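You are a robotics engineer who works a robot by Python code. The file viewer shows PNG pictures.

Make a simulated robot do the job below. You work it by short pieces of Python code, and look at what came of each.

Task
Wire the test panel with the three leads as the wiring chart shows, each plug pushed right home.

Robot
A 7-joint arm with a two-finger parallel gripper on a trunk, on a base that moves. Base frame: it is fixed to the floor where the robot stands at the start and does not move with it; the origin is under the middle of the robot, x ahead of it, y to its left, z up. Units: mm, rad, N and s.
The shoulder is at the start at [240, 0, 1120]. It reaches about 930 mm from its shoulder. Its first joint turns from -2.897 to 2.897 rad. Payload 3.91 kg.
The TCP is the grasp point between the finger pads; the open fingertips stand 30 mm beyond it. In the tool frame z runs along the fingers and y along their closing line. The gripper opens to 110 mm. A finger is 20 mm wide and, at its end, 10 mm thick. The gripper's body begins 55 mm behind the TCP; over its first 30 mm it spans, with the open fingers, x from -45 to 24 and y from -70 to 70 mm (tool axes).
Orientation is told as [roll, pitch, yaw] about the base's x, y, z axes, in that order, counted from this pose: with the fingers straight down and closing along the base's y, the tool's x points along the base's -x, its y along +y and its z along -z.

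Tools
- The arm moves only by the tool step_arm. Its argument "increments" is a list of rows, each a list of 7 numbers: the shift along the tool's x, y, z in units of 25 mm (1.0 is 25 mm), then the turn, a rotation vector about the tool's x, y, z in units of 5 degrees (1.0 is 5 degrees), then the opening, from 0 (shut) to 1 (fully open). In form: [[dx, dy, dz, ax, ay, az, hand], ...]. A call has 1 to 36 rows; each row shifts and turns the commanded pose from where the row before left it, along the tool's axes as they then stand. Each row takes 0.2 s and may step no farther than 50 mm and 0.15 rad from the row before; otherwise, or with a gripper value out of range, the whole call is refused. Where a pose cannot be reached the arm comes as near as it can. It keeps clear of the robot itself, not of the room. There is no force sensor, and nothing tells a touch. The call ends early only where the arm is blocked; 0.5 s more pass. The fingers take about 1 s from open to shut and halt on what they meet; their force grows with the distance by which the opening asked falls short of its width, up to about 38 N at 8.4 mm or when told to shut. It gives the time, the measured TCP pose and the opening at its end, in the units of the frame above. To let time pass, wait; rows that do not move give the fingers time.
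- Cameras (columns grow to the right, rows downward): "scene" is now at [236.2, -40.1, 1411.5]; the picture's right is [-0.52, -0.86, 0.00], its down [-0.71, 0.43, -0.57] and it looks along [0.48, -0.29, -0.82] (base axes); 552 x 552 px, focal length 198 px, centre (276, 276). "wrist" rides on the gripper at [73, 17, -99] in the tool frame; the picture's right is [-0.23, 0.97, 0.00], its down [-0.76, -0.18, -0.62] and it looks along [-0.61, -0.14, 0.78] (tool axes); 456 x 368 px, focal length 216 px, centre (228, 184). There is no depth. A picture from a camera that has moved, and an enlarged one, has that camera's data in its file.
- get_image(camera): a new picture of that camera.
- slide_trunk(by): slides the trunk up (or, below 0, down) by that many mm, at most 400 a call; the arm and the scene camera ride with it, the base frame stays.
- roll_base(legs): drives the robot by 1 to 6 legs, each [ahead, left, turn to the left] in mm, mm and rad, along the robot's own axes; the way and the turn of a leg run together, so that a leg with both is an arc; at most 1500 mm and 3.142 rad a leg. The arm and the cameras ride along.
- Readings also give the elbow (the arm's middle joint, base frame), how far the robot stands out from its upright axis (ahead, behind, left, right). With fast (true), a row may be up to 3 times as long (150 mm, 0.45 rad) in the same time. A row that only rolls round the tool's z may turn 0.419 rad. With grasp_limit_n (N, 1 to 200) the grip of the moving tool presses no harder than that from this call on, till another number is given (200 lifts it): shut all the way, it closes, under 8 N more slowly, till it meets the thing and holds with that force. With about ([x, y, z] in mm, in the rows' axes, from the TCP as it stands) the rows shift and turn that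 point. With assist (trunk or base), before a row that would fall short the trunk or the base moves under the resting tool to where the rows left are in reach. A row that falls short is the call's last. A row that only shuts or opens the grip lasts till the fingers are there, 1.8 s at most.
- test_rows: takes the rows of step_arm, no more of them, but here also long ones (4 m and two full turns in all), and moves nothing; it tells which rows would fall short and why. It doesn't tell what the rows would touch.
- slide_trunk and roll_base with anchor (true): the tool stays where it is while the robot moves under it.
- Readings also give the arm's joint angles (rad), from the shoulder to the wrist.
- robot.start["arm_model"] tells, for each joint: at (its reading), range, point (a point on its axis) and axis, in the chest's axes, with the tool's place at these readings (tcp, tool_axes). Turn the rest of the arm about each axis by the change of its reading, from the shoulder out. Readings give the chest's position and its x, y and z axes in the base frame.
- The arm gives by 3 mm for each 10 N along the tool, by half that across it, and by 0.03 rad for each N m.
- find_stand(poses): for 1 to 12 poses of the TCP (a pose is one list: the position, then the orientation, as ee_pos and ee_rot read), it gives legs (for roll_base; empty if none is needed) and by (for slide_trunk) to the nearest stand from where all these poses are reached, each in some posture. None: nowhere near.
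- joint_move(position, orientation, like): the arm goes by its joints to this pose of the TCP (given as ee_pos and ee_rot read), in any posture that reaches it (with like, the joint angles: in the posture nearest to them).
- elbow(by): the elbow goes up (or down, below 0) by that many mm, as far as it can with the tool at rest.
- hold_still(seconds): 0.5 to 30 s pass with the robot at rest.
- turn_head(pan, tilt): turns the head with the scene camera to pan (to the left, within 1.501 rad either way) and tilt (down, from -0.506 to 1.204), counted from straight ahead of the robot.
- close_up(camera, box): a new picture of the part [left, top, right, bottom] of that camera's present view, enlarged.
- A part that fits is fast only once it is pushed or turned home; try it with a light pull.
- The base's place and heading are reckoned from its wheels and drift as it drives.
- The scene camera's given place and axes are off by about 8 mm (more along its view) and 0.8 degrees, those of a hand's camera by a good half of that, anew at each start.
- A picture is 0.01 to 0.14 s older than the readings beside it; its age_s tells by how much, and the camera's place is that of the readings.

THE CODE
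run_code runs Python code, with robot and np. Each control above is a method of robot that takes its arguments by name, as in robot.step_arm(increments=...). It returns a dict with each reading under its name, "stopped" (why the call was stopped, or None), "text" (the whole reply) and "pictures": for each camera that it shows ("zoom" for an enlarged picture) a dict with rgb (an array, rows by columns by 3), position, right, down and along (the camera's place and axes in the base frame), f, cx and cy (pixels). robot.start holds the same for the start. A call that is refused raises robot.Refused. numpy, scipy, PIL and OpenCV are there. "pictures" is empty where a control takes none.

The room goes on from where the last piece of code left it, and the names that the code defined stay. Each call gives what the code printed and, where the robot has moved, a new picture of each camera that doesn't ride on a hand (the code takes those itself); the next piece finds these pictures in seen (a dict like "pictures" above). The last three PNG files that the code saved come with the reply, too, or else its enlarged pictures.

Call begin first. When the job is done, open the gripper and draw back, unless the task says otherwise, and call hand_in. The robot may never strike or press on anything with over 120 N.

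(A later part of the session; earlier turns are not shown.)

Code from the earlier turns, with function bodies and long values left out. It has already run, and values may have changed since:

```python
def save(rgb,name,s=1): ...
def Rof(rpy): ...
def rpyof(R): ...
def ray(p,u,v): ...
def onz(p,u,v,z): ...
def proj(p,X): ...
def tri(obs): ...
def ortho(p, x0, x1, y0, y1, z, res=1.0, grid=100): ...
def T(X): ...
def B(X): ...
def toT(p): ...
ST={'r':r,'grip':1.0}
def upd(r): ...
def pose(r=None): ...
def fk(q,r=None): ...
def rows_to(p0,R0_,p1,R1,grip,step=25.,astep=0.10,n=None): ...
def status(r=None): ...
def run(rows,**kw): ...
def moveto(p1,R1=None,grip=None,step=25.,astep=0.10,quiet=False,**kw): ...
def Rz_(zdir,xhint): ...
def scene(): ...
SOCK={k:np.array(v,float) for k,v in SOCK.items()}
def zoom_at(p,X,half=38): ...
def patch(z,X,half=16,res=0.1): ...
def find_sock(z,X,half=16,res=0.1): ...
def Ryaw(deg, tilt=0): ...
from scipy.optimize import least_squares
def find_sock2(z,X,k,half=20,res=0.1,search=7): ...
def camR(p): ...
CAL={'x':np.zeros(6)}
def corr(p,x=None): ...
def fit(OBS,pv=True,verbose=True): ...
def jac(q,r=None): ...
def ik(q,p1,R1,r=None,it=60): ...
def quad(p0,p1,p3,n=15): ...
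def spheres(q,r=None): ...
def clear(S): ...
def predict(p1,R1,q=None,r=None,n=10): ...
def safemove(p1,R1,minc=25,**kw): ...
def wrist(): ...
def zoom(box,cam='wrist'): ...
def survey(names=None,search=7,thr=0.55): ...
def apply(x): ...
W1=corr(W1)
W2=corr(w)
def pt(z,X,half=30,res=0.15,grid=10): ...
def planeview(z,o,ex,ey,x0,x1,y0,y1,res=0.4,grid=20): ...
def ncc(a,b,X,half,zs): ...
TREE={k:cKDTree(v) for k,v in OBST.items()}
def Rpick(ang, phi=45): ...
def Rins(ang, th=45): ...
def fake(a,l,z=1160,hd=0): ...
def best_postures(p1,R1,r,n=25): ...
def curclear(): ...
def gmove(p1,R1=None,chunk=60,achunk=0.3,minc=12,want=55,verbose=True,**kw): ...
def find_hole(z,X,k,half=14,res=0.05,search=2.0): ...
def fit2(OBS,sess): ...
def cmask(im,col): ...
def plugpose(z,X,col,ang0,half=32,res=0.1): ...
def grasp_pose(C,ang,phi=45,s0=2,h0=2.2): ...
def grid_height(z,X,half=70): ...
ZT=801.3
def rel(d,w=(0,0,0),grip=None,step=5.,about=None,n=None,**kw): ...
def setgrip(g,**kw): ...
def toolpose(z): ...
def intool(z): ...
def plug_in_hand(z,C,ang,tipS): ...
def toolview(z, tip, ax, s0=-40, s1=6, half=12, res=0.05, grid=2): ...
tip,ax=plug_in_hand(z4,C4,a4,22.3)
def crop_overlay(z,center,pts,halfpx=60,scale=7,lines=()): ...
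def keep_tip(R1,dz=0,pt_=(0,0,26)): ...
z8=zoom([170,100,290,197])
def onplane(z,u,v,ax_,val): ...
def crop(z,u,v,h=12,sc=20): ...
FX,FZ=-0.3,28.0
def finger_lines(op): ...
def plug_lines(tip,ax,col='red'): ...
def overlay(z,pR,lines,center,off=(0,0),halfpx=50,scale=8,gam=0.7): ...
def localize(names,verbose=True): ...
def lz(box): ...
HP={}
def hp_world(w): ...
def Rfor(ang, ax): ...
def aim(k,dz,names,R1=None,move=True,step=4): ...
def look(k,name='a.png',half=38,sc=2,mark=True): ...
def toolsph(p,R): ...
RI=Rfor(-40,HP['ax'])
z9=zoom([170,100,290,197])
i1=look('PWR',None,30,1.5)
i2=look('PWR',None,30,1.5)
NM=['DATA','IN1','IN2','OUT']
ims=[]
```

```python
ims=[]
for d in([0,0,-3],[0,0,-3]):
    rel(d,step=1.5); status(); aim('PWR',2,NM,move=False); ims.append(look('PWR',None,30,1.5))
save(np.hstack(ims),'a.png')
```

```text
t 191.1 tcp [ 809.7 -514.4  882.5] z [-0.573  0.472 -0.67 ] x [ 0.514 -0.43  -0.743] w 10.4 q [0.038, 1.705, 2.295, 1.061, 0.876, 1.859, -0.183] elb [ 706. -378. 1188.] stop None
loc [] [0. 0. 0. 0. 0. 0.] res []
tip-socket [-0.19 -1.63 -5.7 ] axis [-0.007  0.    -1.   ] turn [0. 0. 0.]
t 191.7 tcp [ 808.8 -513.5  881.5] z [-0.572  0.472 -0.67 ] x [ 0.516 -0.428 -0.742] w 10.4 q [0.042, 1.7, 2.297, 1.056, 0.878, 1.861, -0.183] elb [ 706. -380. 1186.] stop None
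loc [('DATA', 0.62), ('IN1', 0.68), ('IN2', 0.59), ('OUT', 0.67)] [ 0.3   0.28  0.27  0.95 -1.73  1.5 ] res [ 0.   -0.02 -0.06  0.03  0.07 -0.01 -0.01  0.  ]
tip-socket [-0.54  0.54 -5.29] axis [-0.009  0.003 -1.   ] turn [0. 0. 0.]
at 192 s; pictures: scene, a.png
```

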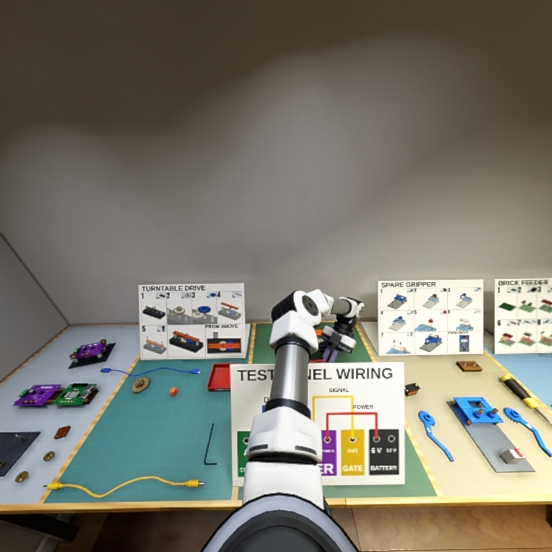

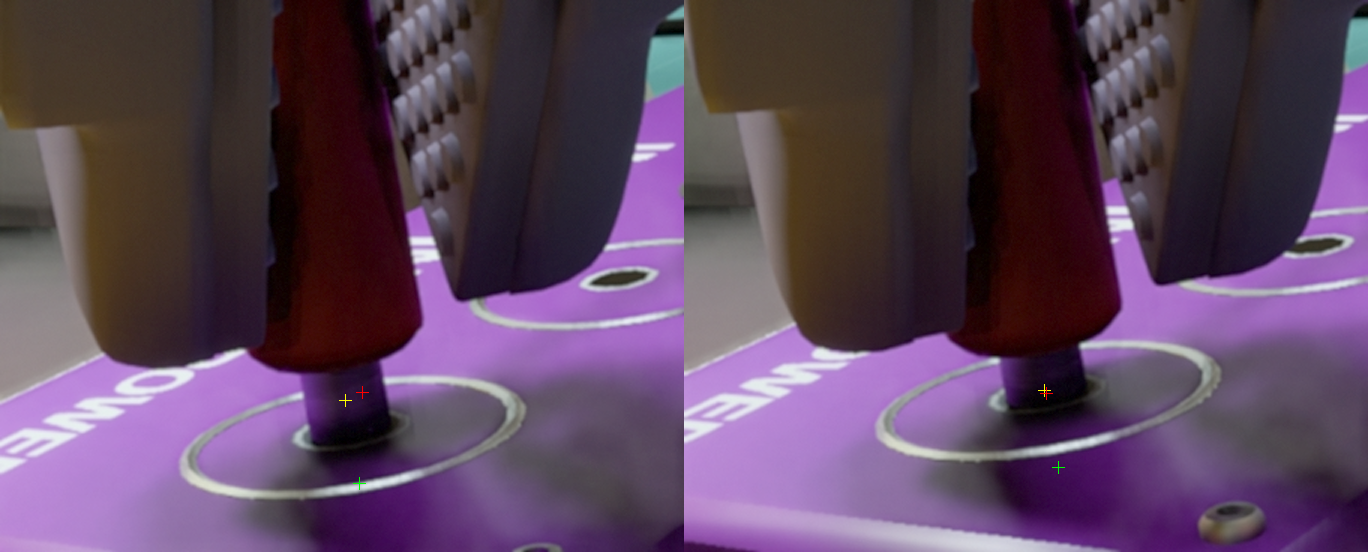

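```python
def localize(names,verbose=True):
    w=wrist(); obs=[]
    for k in names:
        u,v=proj(w,SOCK[k])
        if not(10<u<446 and 10<v<215): continue
        z=zoom_at(w,SOCK[k]); P,sc,im=find_hole(z,SOCK[k],k,half=19,res=0.07,search=9)
        if sc>0.55: obs.append((k,z,proj(z,P),sc))
    def res(x):
        out=[]
        for k,z,uv,sc in obs:
            c=corr(z,CAL['x']+x); out+=list((proj(c,SOCK[k])-uv)*np.linalg.norm(SOCK[k]-c['position'])/c['f']/0.05)
        return np.array(out+list(x/[1,1,1,2,2,2]))
    s=least_squares(res,np.zeros(6),loss='soft_l1',f_scale=2)
    if verbose: print('loc',[(o[0],round(float(o[3]),2)) for o in obs],s.x.round(2),'res',(s.fun[:-6]*0.05).round(2))
    ST['dx']=s.x; ST['nloc']=len(obs)
    return corr(w,CAL['x']+s.x)
ims=[]
for d in([0.6,-0.5,-3],[0,0,-3]):
    rel(d,step=1.5); status(); aim('PWR',2,NM,move=False); ims.append(look('PWR',None,30,1.5))
save(np.hstack(ims),'a.png')
```

```text
t 192.5 tcp [ 809.2 -513.2  878.2] z [-0.576  0.472 -0.667] x [ 0.514 -0.426 -0.745] w 10.4 q [0.045, 1.691, 2.299, 1.045, 0.881, 1.861, -0.18] elb [ 705. -381. 1181.] stop None
loc [('DATA', 0.6), ('IN1', 0.68), ('OUT', 0.68)] [-0.08  1.56  0.69  2.15 -0.45  3.07] res [ 0.02 -0.03 -0.02  0.03  0.01  0.01]
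tip-socket [-0.16  0.26 -9.15] axis [-0.01   0.001 -1.   ] turn [0. 0. 0.]
t 193.0 tcp [ 809.3 -513.3  878. ] z [-0.576  0.474 -0.666] x [ 0.512 -0.426 -0.746] w 10.4 q [0.049, 1.688, 2.3, 1.038, 0.881, 1.866, -0.178] elb [ 706. -382. 1183.] stop None
loc [('DATA', 0.59), ('IN1', 0.66), ('OUT', 0.68)] [-1.12  1.01  1.06  3.1   3.3   2.12] res [ 0.13 -0.1  -0.24  0.12  0.01 -0.  ]
tip-socket [-0.21  0.26 -9.52] axis [-0.01   0.005 -1.   ] turn [0. 0. 0.]
at 193 s; pictures: scene, a.png
```

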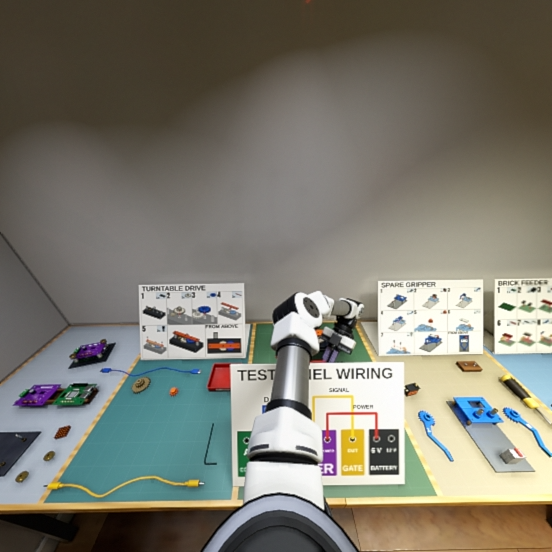

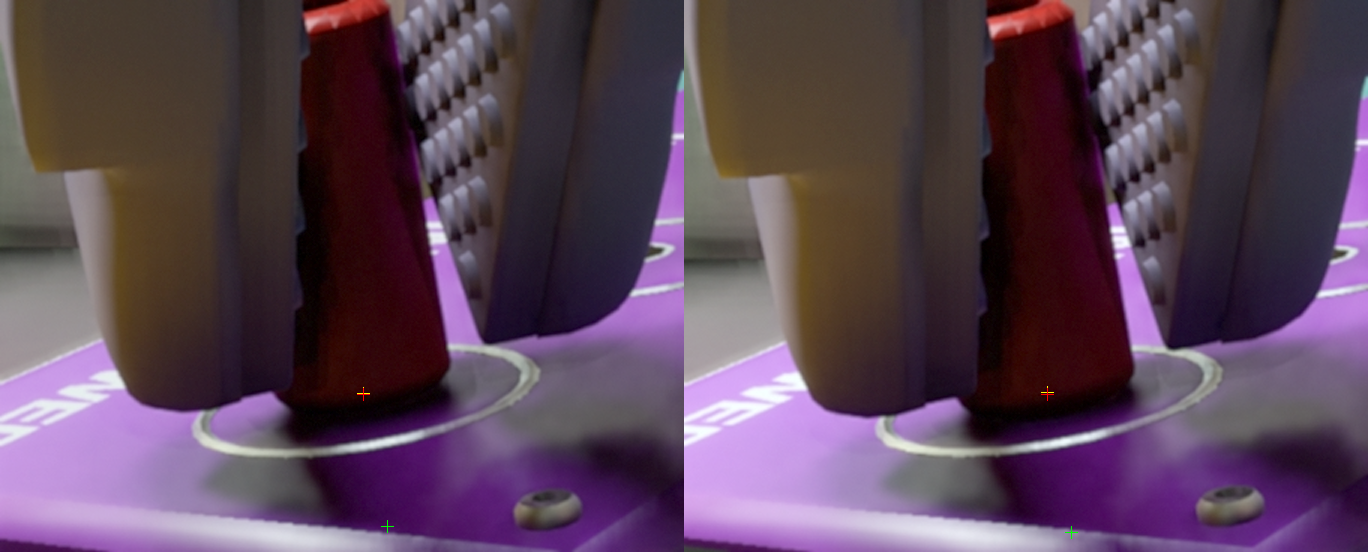

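```python
ims=[]
for d in([0,0,3],[0,0,3],[0,0,2]):
    rel(d,step=1.5); status(); aim('PWR',2,NM,move=False); ims.append(look('PWR',None,30,1.1))
save(np.hstack(ims),'a.png')
```

```text
t 193.7 tcp [ 809.2 -513.2  878.1] z [-0.573  0.473 -0.669] x [ 0.513 -0.429 -0.743] w 10.4 q [0.045, 1.691, 2.299, 1.045, 0.881, 1.862, -0.18] elb [ 706. -385. 1182.] stop None
loc [('DATA', 0.59), ('IN1', 0.67), ('OUT', 0.68)] [-0.06  0.73  0.4  -0.51 -1.13  0.19] res [-0.03 -0.01  0.04  0.01 -0.01 -0.  ]
tip-socket [-0.34  0.46 -9.59] axis [-0.01   0.004 -1.   ] turn [0. 0. 0.]
t 194.4 tcp [ 809.1 -513.2  878.3] z [-0.571  0.473 -0.671] x [ 0.516 -0.43  -0.741] w 10.4 q [0.042, 1.696, 2.297, 1.056, 0.881, 1.855, -0.183] elb [ 705. -383. 1184.] stop None
loc [('DATA', 0.59), ('IN1', 0.65), ('OUT', 0.67)] [-1.79  0.53  0.97  2.52  3.9   1.27] res [ 0.14 -0.09 -0.28  0.12  0.01 -0.  ]
tip-socket [-0.16  0.22 -9.52] axis [-0.006  0.    -1.   ] turn [0. 0. 0.]
t 194.9 tcp [ 809.  -513.1  878.3] z [-0.572  0.47  -0.673] x [ 0.517 -0.431 -0.74 ] w 10.4 q [0.038, 1.698, 2.297, 1.061, 0.881, 1.852, -0.185] elb [ 704. -380. 1182.] stop None
loc [('DATA', 0.61), ('IN1', 0.66), ('OUT', 0.66)] [-1.2  -0.14  0.58  0.72  1.5   0.  ] res [ 0.04 -0.02 -0.05  0.03  0.   -0.  ]
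tip-socket [-0.04  0.24 -9.49] axis [-0.003 -0.001 -1.   ] turn [0. 0. 0.]
at 195 s; pictures: scene, a.png
```

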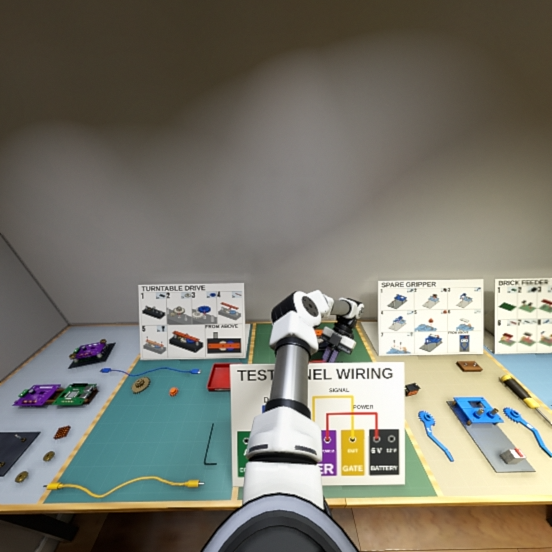

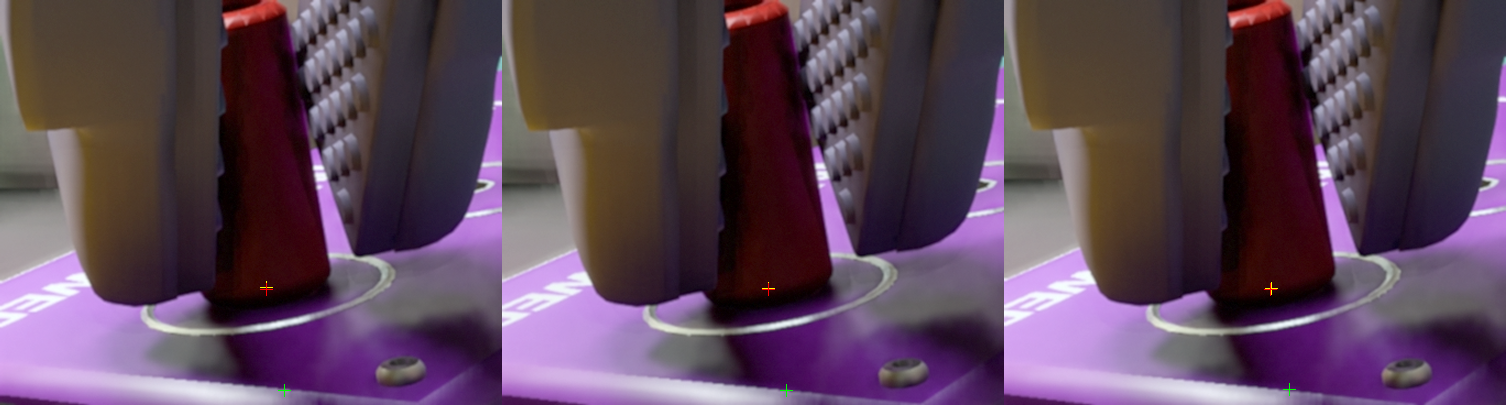

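```python
rel([0,0,2]); aim('PWR',2,NM,move=False); i1=look('PWR',None,30,1.3)
rel([0,0,-2.5]); setgrip(0.24); upd(robot.hold_still(seconds=0.5)); status()
aim('PWR',2,NM,move=False); i2=look('PWR',None,30,1.3,mark=False)
save(np.hstack([i1,i2]),'a.png')
p,R=pose(); rel(-R[:,2]*45,step=8); status()
w=wrist(); save(w['rgb'][::-1,::-1].copy(),'b.png',2)
```

```text
loc [('DATA', 0.6), ('IN1', 0.66), ('OUT', 0.68)] [0.35 0.48 0.48 1.55 3.29 1.09] res [ 0.04 -0.1  -0.05  0.14  0.   -0.01]
tip-socket [ 0.19  0.03 -9.47] axis [-0.001 -0.003 -1.   ] turn [0. 0. 0.]
t 197.1 tcp [ 811.4 -513.9  878.1] z [-0.569  0.47  -0.675] x [ 0.517 -0.434 -0.738] w 26.5 q [0.037, 1.698, 2.295, 1.059, 0.883, 1.85, -0.183] elb [ 707. -380. 1187.] stop None
loc [('DATA', 0.61), ('IN1', 0.55), ('OUT', 0.66)] [-1.06 -0.08  2.18  1.3   0.55  0.82] res [ 0.03  0.   -0.03 -0.01  0.    0.01]
tip-socket [ 0.3   0.66 -9.72] axis [-0.004 -0.004 -1.   ] turn [0. 0. 0.]
t 198.8 tcp [ 835.  -535.7  907.2] z [-0.57   0.468 -0.675] x [ 0.518 -0.433 -0.738] w 26.5 q [0.12, 1.684, 2.279, 0.869, 0.883, 1.96, -0.115] elb [ 703. -413. 1178.] stop None
at 199 s; pictures: scene, a.png, b.png
```

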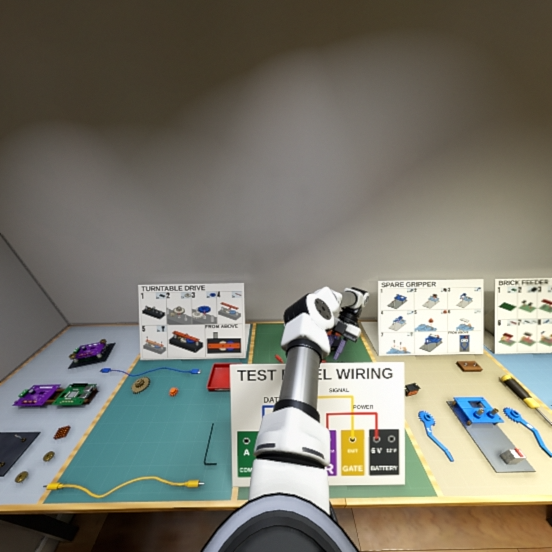

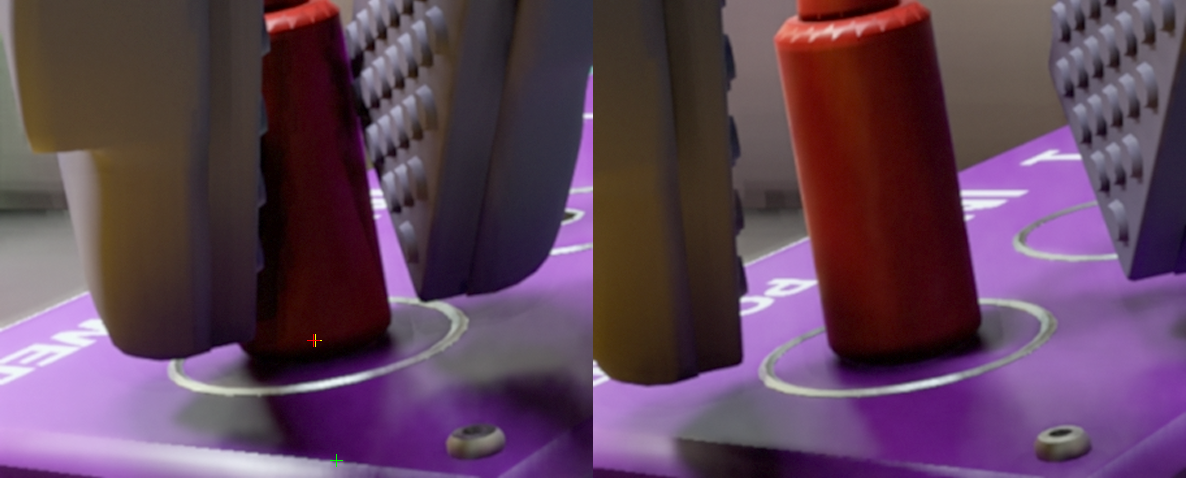

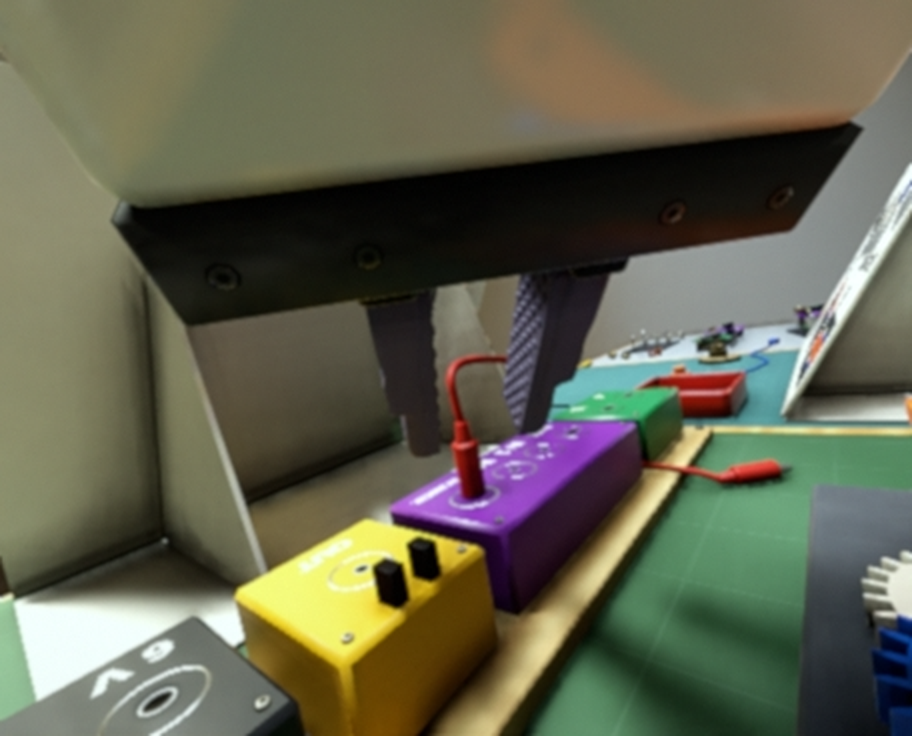

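```python
gmove([835,-520,985],Rins(-25,28),verbose=False,step=12,chunk=50)
gmove([850,-400,1010],Rins(0,-15),verbose=False,step=15,chunk=60)
w=wrist(); WA=w; save(w['rgb'],'a.png',2); print(w['position'])
save(ortho(w,680,1080,-660,-200,807,0.5,50),'b.png')
```

```text
t 201.2 tcp [ 835.3 -519.5  985.4] z [-0.422  0.196 -0.885] x [ 0.803 -0.373 -0.465] w 26.5 q [-0.192, 1.943, 2.08, 1.299, 0.827, 1.656, -0.452] elb [ 685. -305. 1273.] stop None
t 204.3 tcp [ 849.8 -398.  1010.8] z [ 0.258 -0.002 -0.966] x [ 0.966 -0.004  0.258] w 26.5 q [-0.857, 1.902, 1.665, 1.972, 1.538, 1.237, -1.129] elb [ 596. -103. 1274.] stop None
[ 897.272 -424.525 1133.929]
at 204 s; pictures: scene, a.png, b.png
```

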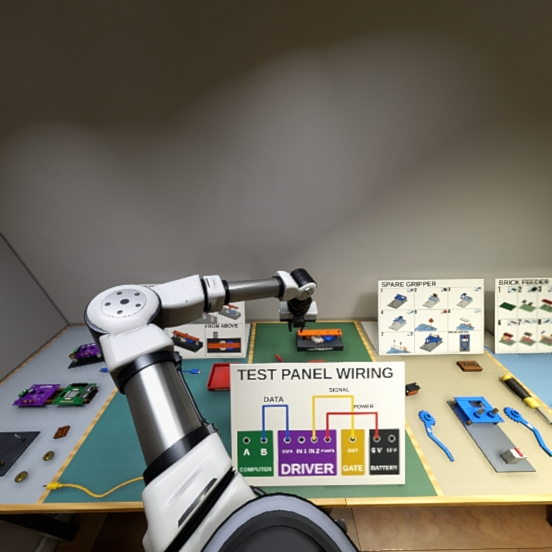

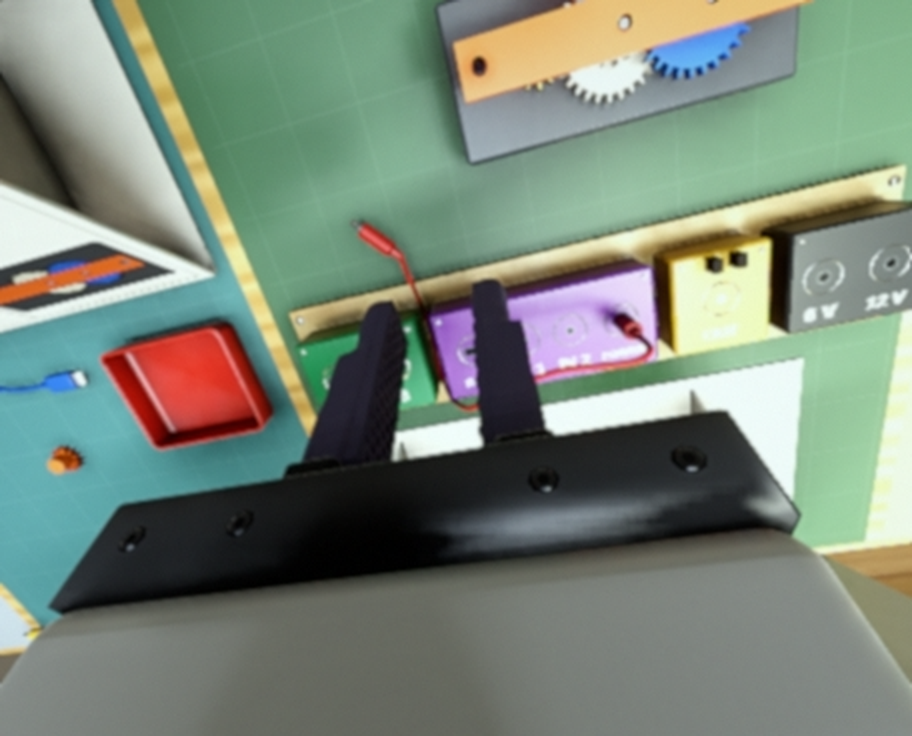

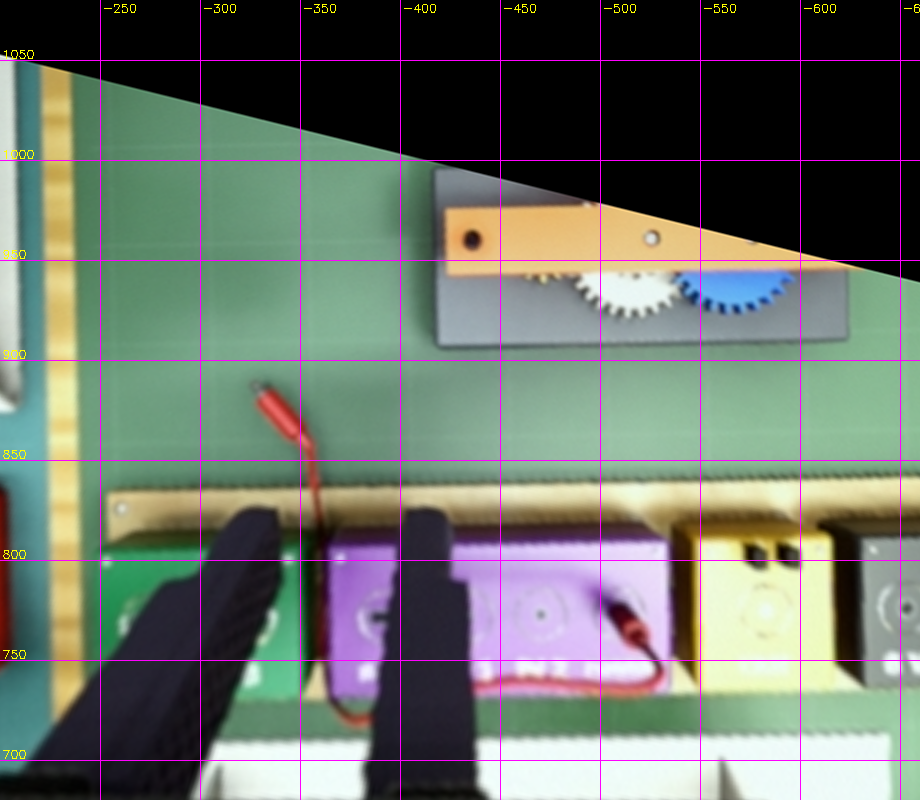

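```python
Xg=np.array([874,-339,ZT+5.8])
gmove([860,-353,905],Rpick(45,15),verbose=True,step=15,chunk=45,grip=0.27)
w=wrist(); z1=zoom_at(w,Xg,50); C,ang,wd,v1=plugpose(z1,Xg,'red',45); print(C,ang,wd); save(v1,'a.png'); save(w['rgb'],'b.png',2)
```

```text
[ 853. -385.  974.] [-0.83  1.88  1.76  1.96  1.61  1.24 -1.42] [ 607. -111. 1264.] chest z 1161.0 {'chart': 112, 'signL': 169, 'signR': 296, 'model': 103, 'wall': 154}
[ 856. -368.  940.] [-0.81  1.85  1.83  1.94  1.67  1.25 -1.68] [ 610. -112. 1251.] chest z 1160.9 {'chart': 93, 'signL': 143, 'signR': 301, 'model': 90, 'wall': 152}
[ 861. -353.  905.] [-0.77  1.8   1.9   1.88  1.71  1.27 -1.91] [ 624. -117. 1234.] chest z 1161.0 {'chart': 72, 'signL': 117, 'signR': 306, 'model': 79, 'wall': 151}
t 207.5 tcp [ 860.7 -352.6  905.2] z [ 0.183  0.183 -0.966] x [0.688 0.678 0.259] w 29.5 q [-0.771, 1.803, 1.901, 1.88, 1.707, 1.269, -1.911] elb [ 624. -117. 1234.] stop None
[ 871.255 -342.56   807.1  ] 41.77373765369802 12.023734462961503
at 207 s; pictures: scene, a.png, b.png
```

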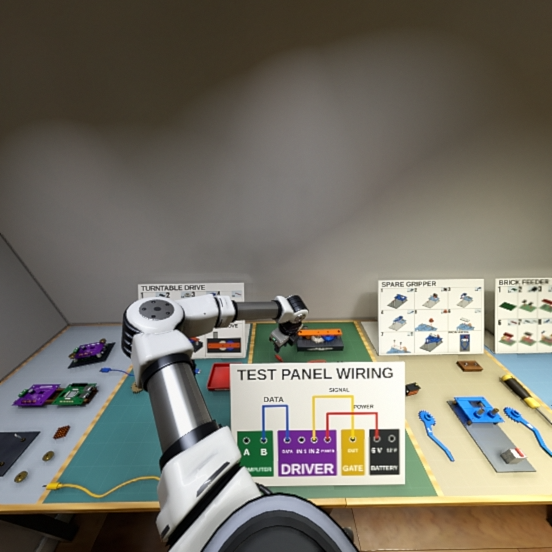

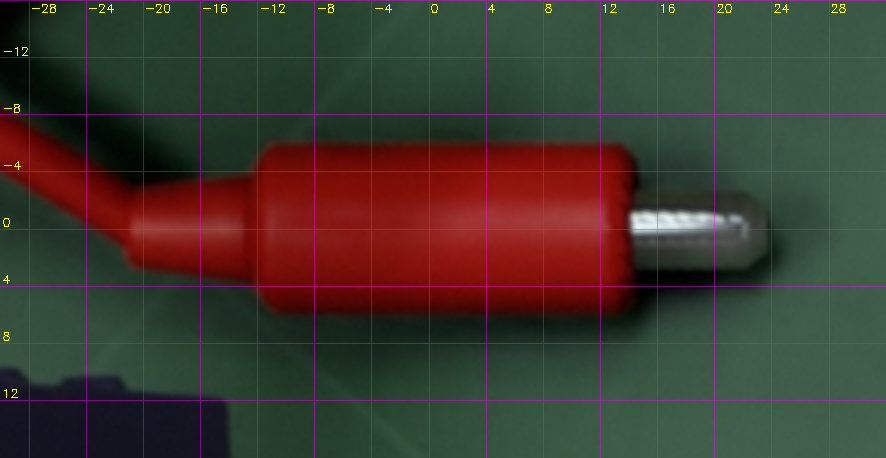

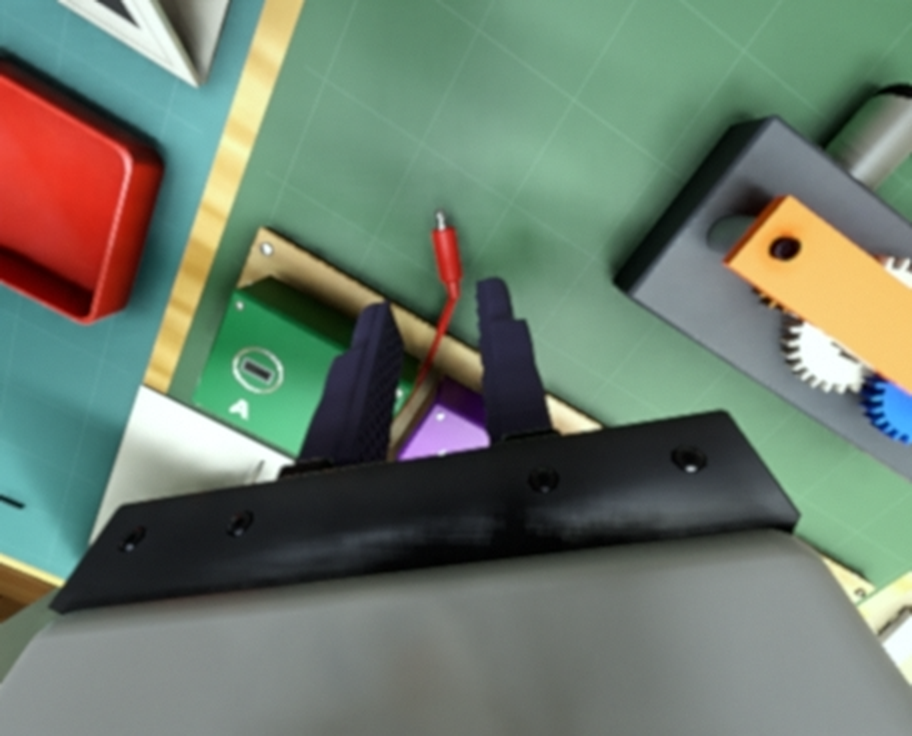

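```python
zz=zoom([130,0,330,161]); print(grid_height(zz,[925,-320]))
gmove([880,-340,880],Rpick(42,-20),verbose=False,step=15,chunk=45)
w=wrist(); z2=zoom_at(w,C,50); 
for zc in(805,807,809,811,813):
    print(zc,[np.round(np.hstack(plugpose(z,[871,-342,zc],'red',42)[:3]),2) for z in(z1,z2)])
save(z2['rgb'],'a.png',2); print(z1['position'],z2['position'])
```

```text
(np.float64(802.8814646325092), (np.float64(7688.440219826281), np.float64(50.34999999999989), np.float64(1.05)))
t 211.2 tcp [ 880.9 -338.   880.6] z [-0.259 -0.237 -0.936] x [ 0.697  0.625 -0.351] w 29.5 q [-0.759, 1.616, 1.855, 1.401, 1.119, 1.388, -1.271] elb [ 631. -117. 1167.] stop None
805 [array([ 870.87, -342.61,  805.  ,   41.76,   12.14]), array([ 869.21, -344.48,  805.  ,   41.27,   12.03])]
807 [array([ 871.21, -342.6 ,  807.  ,   41.76,   12.04]), array([ 870.7 , -343.68,  807.  ,   41.3 ,   11.86])]
809 [array([ 871.62, -342.5 ,  809.  ,   41.74,   11.92]), array([ 872.21, -342.86,  809.  ,   41.37,   11.7 ])]
811 [array([ 871.97, -342.48,  811.  ,   41.84,   11.81]), array([ 873.73, -342.03,  811.  ,   41.41,   11.53])]
813 [array([ 872.34, -342.43,  813.  ,   41.72,   11.7 ]), array([ 875.26, -341.19,  813.  ,   41.28,   11.37])]
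[ 911.674 -337.547 1028.805] [ 979.56  -284.666  951.198]
at 211 s; pictures: scene, a.png
```

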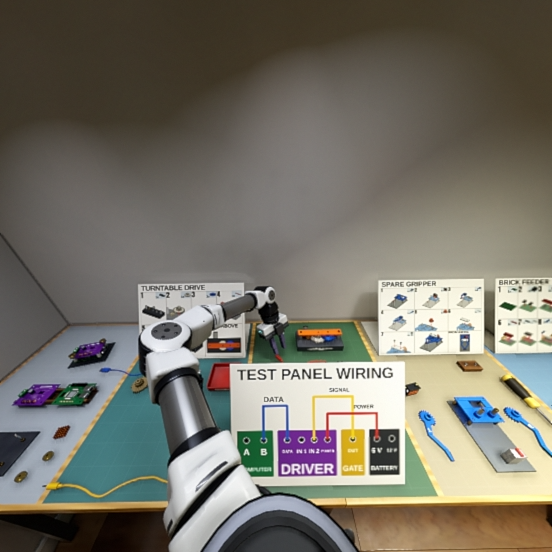

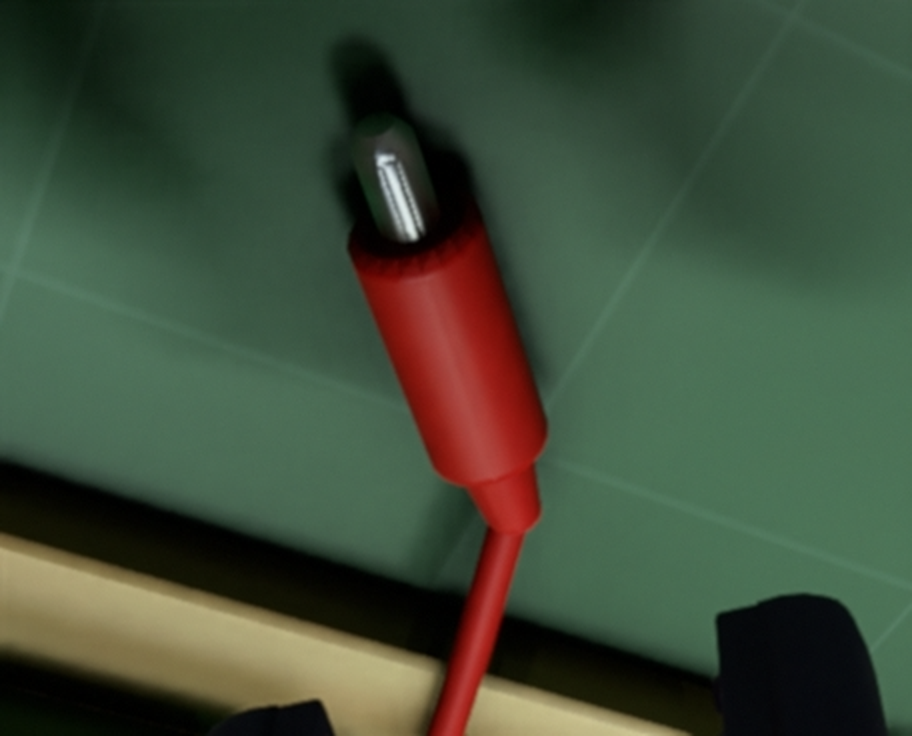

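```python
def grasp_pose(C,ang,phi=45,s0=2,gap=0.5,r=5.8):
    R=Rpick(ang,phi); d=np.array([np.cos(np.radians(ang)),np.sin(np.radians(ang)),0])
    h0=-r+gap+10*abs(np.sin(np.radians(phi)))
    return np.array(C)+d*s0+[0,0,h0]-R@[FX,0,FZ],R
C=np.array([871.7,-342.7,808.3]); ang=41.5
pg,Rg=grasp_pose(C,ang,10,s0=0,gap=1.2)
gmove(pg+[0,0,30],Rg,verbose=False,step=12,chunk=40); gmove(pg+[0,0,6],Rg,verbose=False,step=8); moveto(pg,Rg,step=4); print(curclear())
za=zoom([170,100,290,197])
setgrip(0); upd(robot.hold_still(seconds=0.5)); status()
gmove(pg+[-10,-5,60],Rg,verbose=False,step=8,chunk=30)
gmove(pg+[0,0,125],Rg,verbose=False,step=8,chunk=35)
zb=zoom([170,100,290,197]); w=wrist(); save(w['rgb'],'b.png',2); save(np.hstack([za['rgb'],zb['rgb']]),'a.png',1.3)
```

```text
t 213.3 tcp [ 868.4 -346.2  863.7] z [ 0.129  0.117 -0.985] x [0.739 0.651 0.174] w 29.5 q [-0.731, 1.808, 2.028, 1.787, 1.609, 1.112, -1.773] elb [ 629. -127. 1231.] stop None
t 215.1 tcp [ 868.6 -344.3  839.2] z [ 0.129  0.116 -0.985] x [0.74  0.65  0.173] w 29.5 q [-0.691, 1.819, 2.114, 1.766, 1.6, 1.031, -1.784] elb [ 638. -139. 1231.] stop None
t 215.9 tcp [ 869.6 -346.   832.5] z [ 0.125  0.118 -0.985] x [0.732 0.66  0.172] w 29.5 q [-0.684, 1.808, 2.122, 1.763, 1.611, 1.028, -1.801] elb [ 641. -139. 1224.] stop None
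{'chart': 56, 'signL': 83, 'signR': 309, 'model': 39, 'wall': 133}
t 217.4 tcp [ 869.6 -346.   832.5] z [ 0.127  0.117 -0.985] x [0.732 0.66  0.172] w 10.2 q [-0.684, 1.808, 2.122, 1.763, 1.611, 1.028, -1.801] elb [ 641. -141. 1224.] stop None
t 220.5 tcp [ 858.2 -350.9  892.3] z [ 0.129  0.117 -0.985] x [0.739 0.651 0.174] w 10.2 q [-0.733, 1.915, 2.032, 1.847, 1.524, 1.084, -1.784] elb [ 625. -135. 1265.] stop None
t 223.5 tcp [ 868.2 -345.   959.6] z [ 0.139  0.113 -0.984] x [0.737 0.652 0.179] w 10.2 q [-0.815, 1.897, 1.827, 1.831, 1.496, 1.265, -1.712] elb [ 607. -111. 1266.] stop None
at 223 s; pictures: scene, b.png, a.png
```

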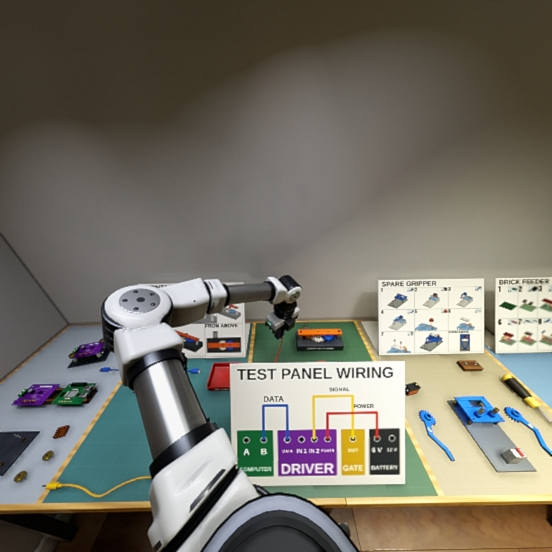

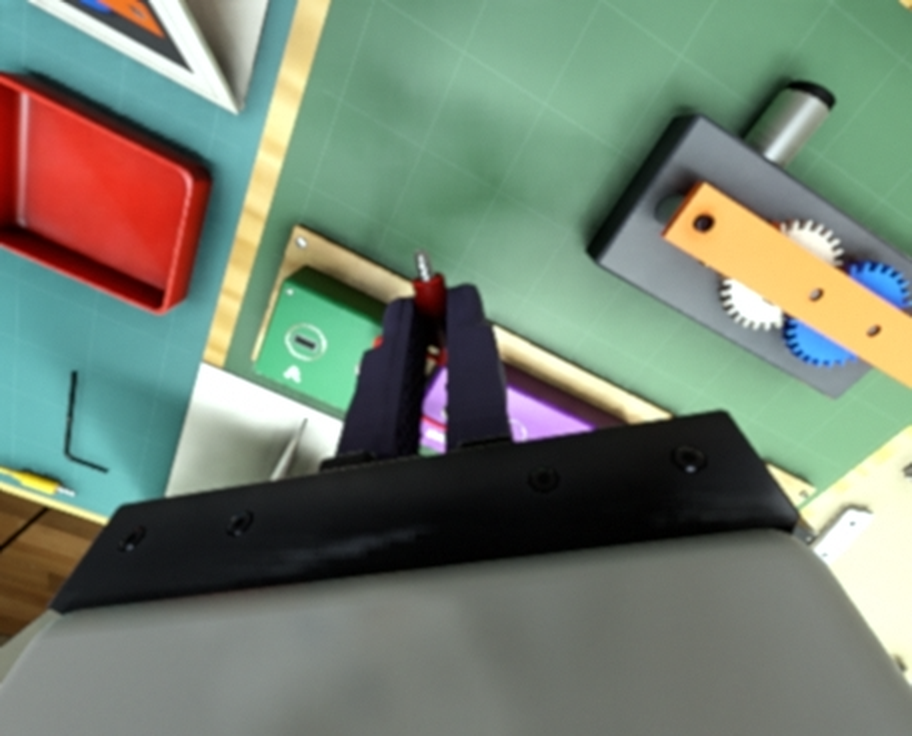

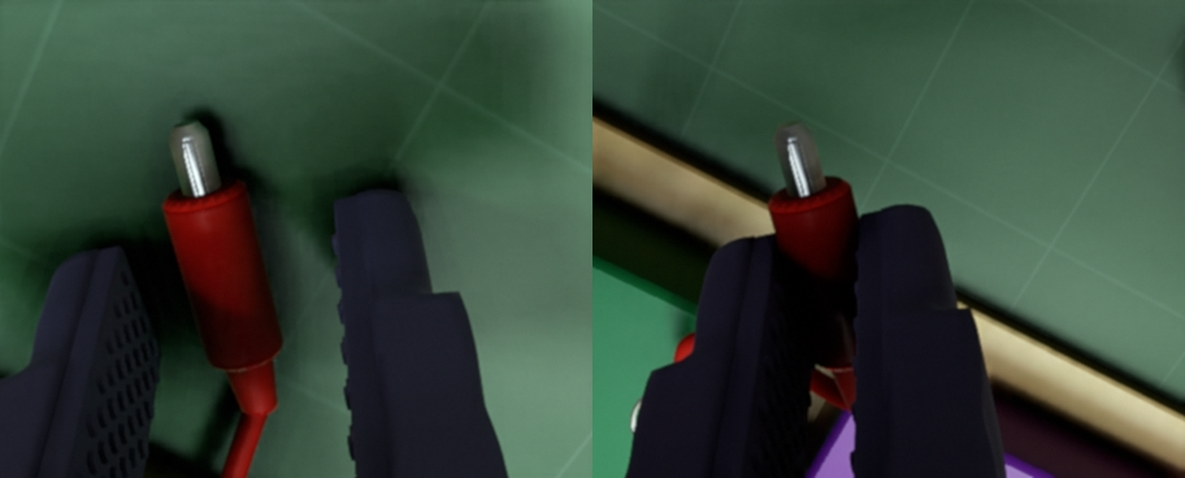

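```python
Cn=np.array([945,-303,808.3]); pn,Rn=grasp_pose(Cn,35,10,s0=0,gap=1.2)
gmove(pn+[0,0,80],Rn,verbose=False,step=8,chunk=40)
s=scene(); ims=[zoom([220,270,340,390],'scene')['rgb']]
gmove(pn+[0,0,10],Rn,verbose=False,step=8,chunk=35); moveto(pn+[0,0,0.5],Rn,step=4); print(curclear())
za=zoom([170,100,290,197])
setgrip(0.14); setgrip(0.27); upd(robot.hold_still(seconds=1)); 
zb=zoom([170,100,290,197])
gmove(pn+[0,0,70],Rn,verbose=False,step=10,chunk=40)
ims.append(zoom([220,270,340,390],'scene')['rgb'])
w=wrist(); save(w['rgb'],'b.png',2); save(np.hstack([za['rgb'],zb['rgb']]),'a.png',1.3); save(np.hstack(ims),'c.png')
```

```text
t 227.1 tcp [ 940.2 -305.9  914. ] z [ 0.14   0.1   -0.985] x [0.81  0.561 0.172] w 10.2 q [-0.744, 1.773, 1.899, 1.536, 1.527, 1.222, -1.386] elb [ 630. -126. 1221.] stop None
t 230.8 tcp [ 940.6 -306.7  845. ] z [ 0.146  0.095 -0.985] x [0.808 0.563 0.174] w 10.2 q [-0.677, 1.745, 2.072, 1.492, 1.527, 1.056, -1.414] elb [ 644. -138. 1204.] stop None
t 231.9 tcp [ 941.6 -303.5  831.5] z [ 0.146  0.096 -0.985] x [0.807 0.565 0.174] w 10.2 q [-0.672, 1.726, 2.084, 1.478, 1.539, 1.044, -1.414] elb [ 646. -140. 1198.] stop None
{'chart': 58, 'signL': 27, 'signR': 349, 'model': 51, 'wall': 56}
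t 236.7 tcp [ 939.9 -305.2  902.8] z [ 0.147  0.106 -0.983] x [0.807 0.562 0.181] w 29.2 q [-0.705, 1.834, 2.007, 1.534, 1.461, 1.126, -1.395] elb [ 634. -135. 1235.] stop None
at 237 s; pictures: scene, b.png, a.png, c.png
```

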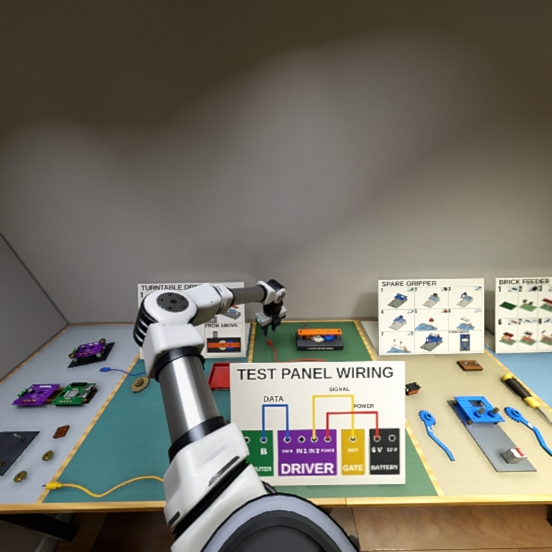

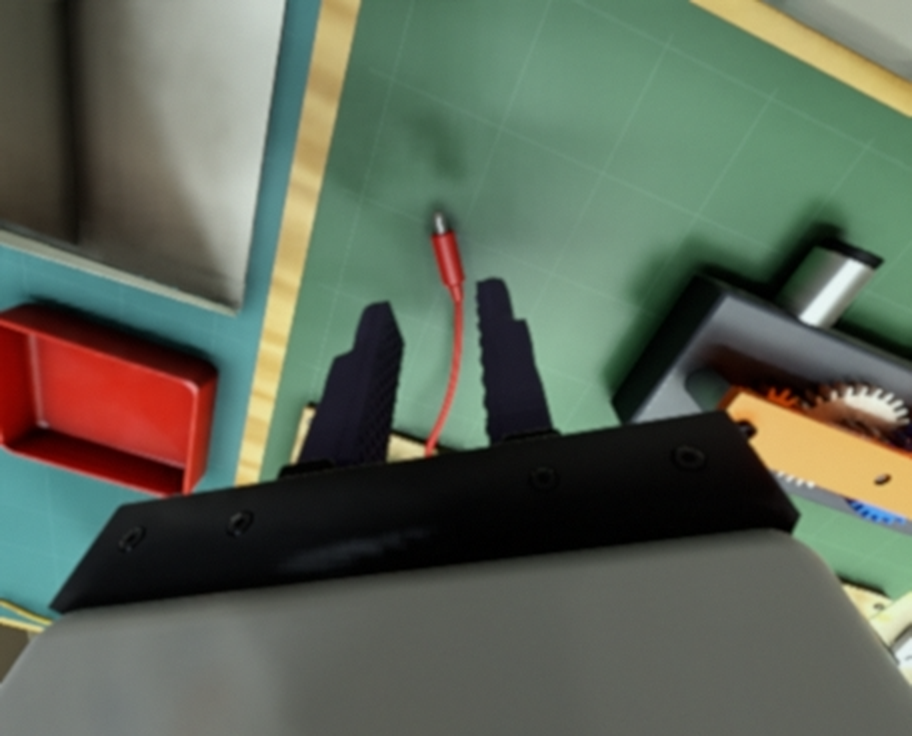

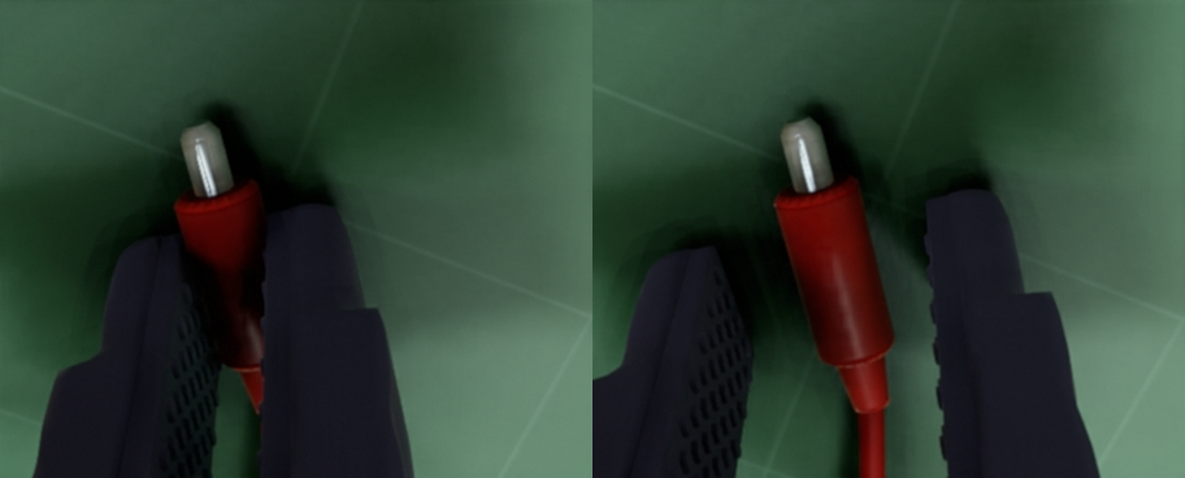

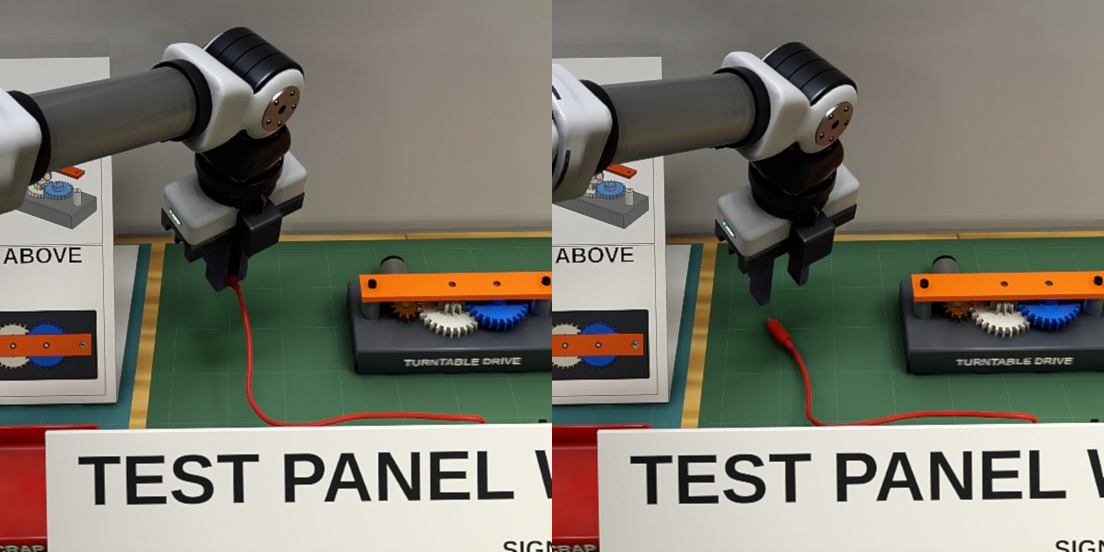

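```python
def boxpts(x0,x1,y0,y1,z0,z1,d=6):
    g=[np.linspace(a,b,max(2,int((b-a)/d)+1)) for a,b in((x0,x1),(y0,y1),(z0,z1))]
    return np.stack(np.meshgrid(*g),-1).reshape(-1,3)
TP={'rail':boxpts(-25,25,-62,62,-74,-52),'body':boxpts(-27,27,-60,60,-107,-74),'motor':boxpts(-46,-24,-20,20,-93,-56),'flange':boxpts(-33,33,-33,33,-180,-107),'cam':boxpts(63,95,3,33,-130,-97)}
BOX={'panel':[752,822,-680,-270,800,848],'mbase':[903,1000,-612,-415,800,832],'bar':[932,963,-602,-419,830,877],'table':[480,1080,-1200,600,700,802],'tray':[745,845,-208,-92,800,826],'gearB':[735,792,122,180,800,830],'gearO':[728,753,10,37,800,820]}
def fine(p,R):
    out={}
    for k,b in BOX.items():
        lo=np.array(b[0::2]);hi=np.array(b[1::2]); best=(1e9,)
        for n,P in TP.items():
            W=p+P@R.T; d=np.linalg.norm(np.maximum(0,np.maximum(lo-W,W-hi)),axis=1).min()
            if d<best[0]: best=(round(float(d)),n)
        if best[0]<60: out[k]=best
    for k in('signL','signR','chart'):
        d=min(TREE[k].query(p+P@R.T)[0].min() for P in TP.values())
        if d<60: out[k]=round(float(d))
    return out
w=wrist(); z1=zoom_at(w,Cn,50); C,ang,wd,v1=plugpose(z1,Cn,'red',35); print(C,ang,wd)
pg,Rg=grasp_pose(C,ang,48,s0=2.5,gap=0.3); print(pg,fine(pg,Rg))
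print(predict(pg+[0,0,60],Rg)); q,e,m=predict(pg,Rg); print(q,e,m)
print(best_postures(pg,Rg,ST['r'])[:3])
```

```text
[ 945.888 -302.198  808.3  ] 35.27666980112214 12.061050187770187
[ 931.106 -312.656  829.19 ] {'panel': (18, 'body'), 'mbase': (24, 'rail'), 'bar': (25, 'rail'), 'table': (30, 'motor')}
(array([-0.577,  1.928,  2.254,  1.881,  2.28 ,  1.19 , -2.227]), np.float64(8.965167121690559e-06), {'chart': 62, 'signL': 49, 'signR': 307, 'model': 48, 'wall': 65})
[-0.536  1.803  2.325  1.807  2.382  1.188 -2.285] 1.1962975428193863e-05 {'chart': 37, 'signL': 48, 'signR': 295, 'model': 24, 'wall': 66}
[(61, 'chart', array([-0.35,  1.95,  2.56,  1.81, -0.86, -1.02,  0.68]), array([ 678., -240., 1264.])), (61, 'chart', array([-0.35,  1.95,  2.56,  1.81, -0.86, -1.02,  0.68]), array([ 678., -240., 1264.])), (61, 'chart', array([-0.35,  1.95,  2.57,  1.81, -0.86, -1.02,  0.68]), array([ 678., -240., 1264.]))]
at 237 s; pictures: 561_zoom.png
```

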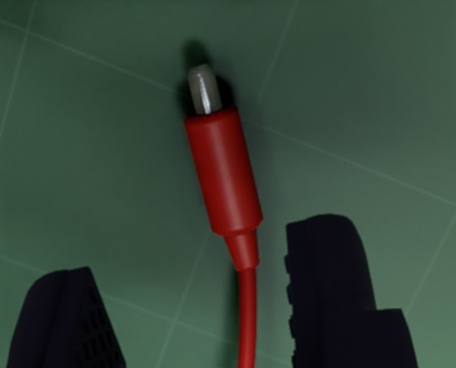

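```python
gmove(pg+[0,0,75],Rg,step=12,chunk=30,achunk=0.2,want=65)
gmove(pg+[0,0,25],Rg,step=8,chunk=20,want=65)
w=wrist(); z2=zoom_at(w,C,55); C2,ang2,wd,v2=plugpose(z2,C,'red',35); print(C2,ang2,wd)
zz=zoom([130,0,330,161]); print(grid_height(zz,[985,-290],55))
save(w['rgb'],'b.png',2); save(v2,'a.png'); s=scene(); save(zoom([200,240,360,400],'scene')['rgb'],'c.png',1.5)
```

```text
[ 938. -307.  903.] [-0.7   1.89  2.06  1.66  1.65  1.05 -1.6 ] [ 632. -139. 1256.] chest z 1157.3 {'chart': 97, 'signL': 57, 'signR': 338, 'model': 85, 'wall': 77}
[ 936. -308.  902.] [-0.69  1.89  2.08  1.75  1.88  1.08 -1.8 ] [ 633. -142. 1257.] chest z 1160.5 {'chart': 90, 'signL': 69, 'signR': 332, 'model': 77, 'wall': 98}
[ 934. -312.  905.] [-0.69  1.87  2.08  1.83  2.12  1.18 -1.98] [ 633. -145. 1249.] chest z 1157.6 {'chart': 73, 'signL': 74, 'signR': 319, 'model': 68, 'wall': 119}
  elbow raised None [ 640. -162. 1273.]
[ 931. -313.  904.] [-0.65  1.86  2.12  1.89  2.3   1.28 -2.13] [ 641. -149. 1244.] chest z 1159.1 {'chart': 60, 'signL': 75, 'signR': 309, 'model': 61, 'wall': 121}
t 241.0 tcp [ 931.  -313.1  904.4] z [ 0.602  0.431 -0.673] x [0.548 0.391 0.74 ] w 29.2 q [-0.654, 1.859, 2.124, 1.89, 2.302, 1.279, -2.128] elb [ 641. -149. 1244.] stop None
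  elbow raised None [ 649. -190. 1287.]
[ 931. -313.  888.] [-0.57  1.91  2.26  1.87  2.28  1.19 -2.23] [ 653. -178. 1264.] chest z 1161.2 {'chart': 62, 'signL': 76, 'signR': 306, 'model': 46, 'wall': 120}
  elbow raised None [ 658. -210. 1292.]
[ 929. -313.  871.] [-0.52  1.93  2.34  1.85  2.27  1.14 -2.28] [ 660. -192. 1263.] chest z 1161.1 {'chart': 61, 'signL': 77, 'signR': 303, 'model': 35, 'wall': 122}
  elbow raised None [ 663. -238. 1299.]
[ 933. -312.  853.] [-0.42  1.96  2.47  1.83  2.26  1.06 -2.38] [ 668. -222. 1271.] chest z 1160.6 {'chart': 63, 'signL': 73, 'signR': 300, 'model': 27, 'wall': 119}
t 246.9 tcp [ 933.  -312.5  853.3] z [ 0.602  0.432 -0.671] x [0.546 0.39  0.741] w 29.2 q [-0.421, 1.96, 2.47, 1.826, 2.264, 1.065, -2.382] elb [ 668. -222. 1271.] stop None
[ 946.455 -301.98   808.3  ] 35.24846327171225 11.949529551385528
(np.float64(802.3906066968465), (np.float64(4115.674724580245), np.float64(50.29999999999989), np.float64(0.8999999999999999)))
at 247 s; pictures: scene, b.png, a.png, c.png
```

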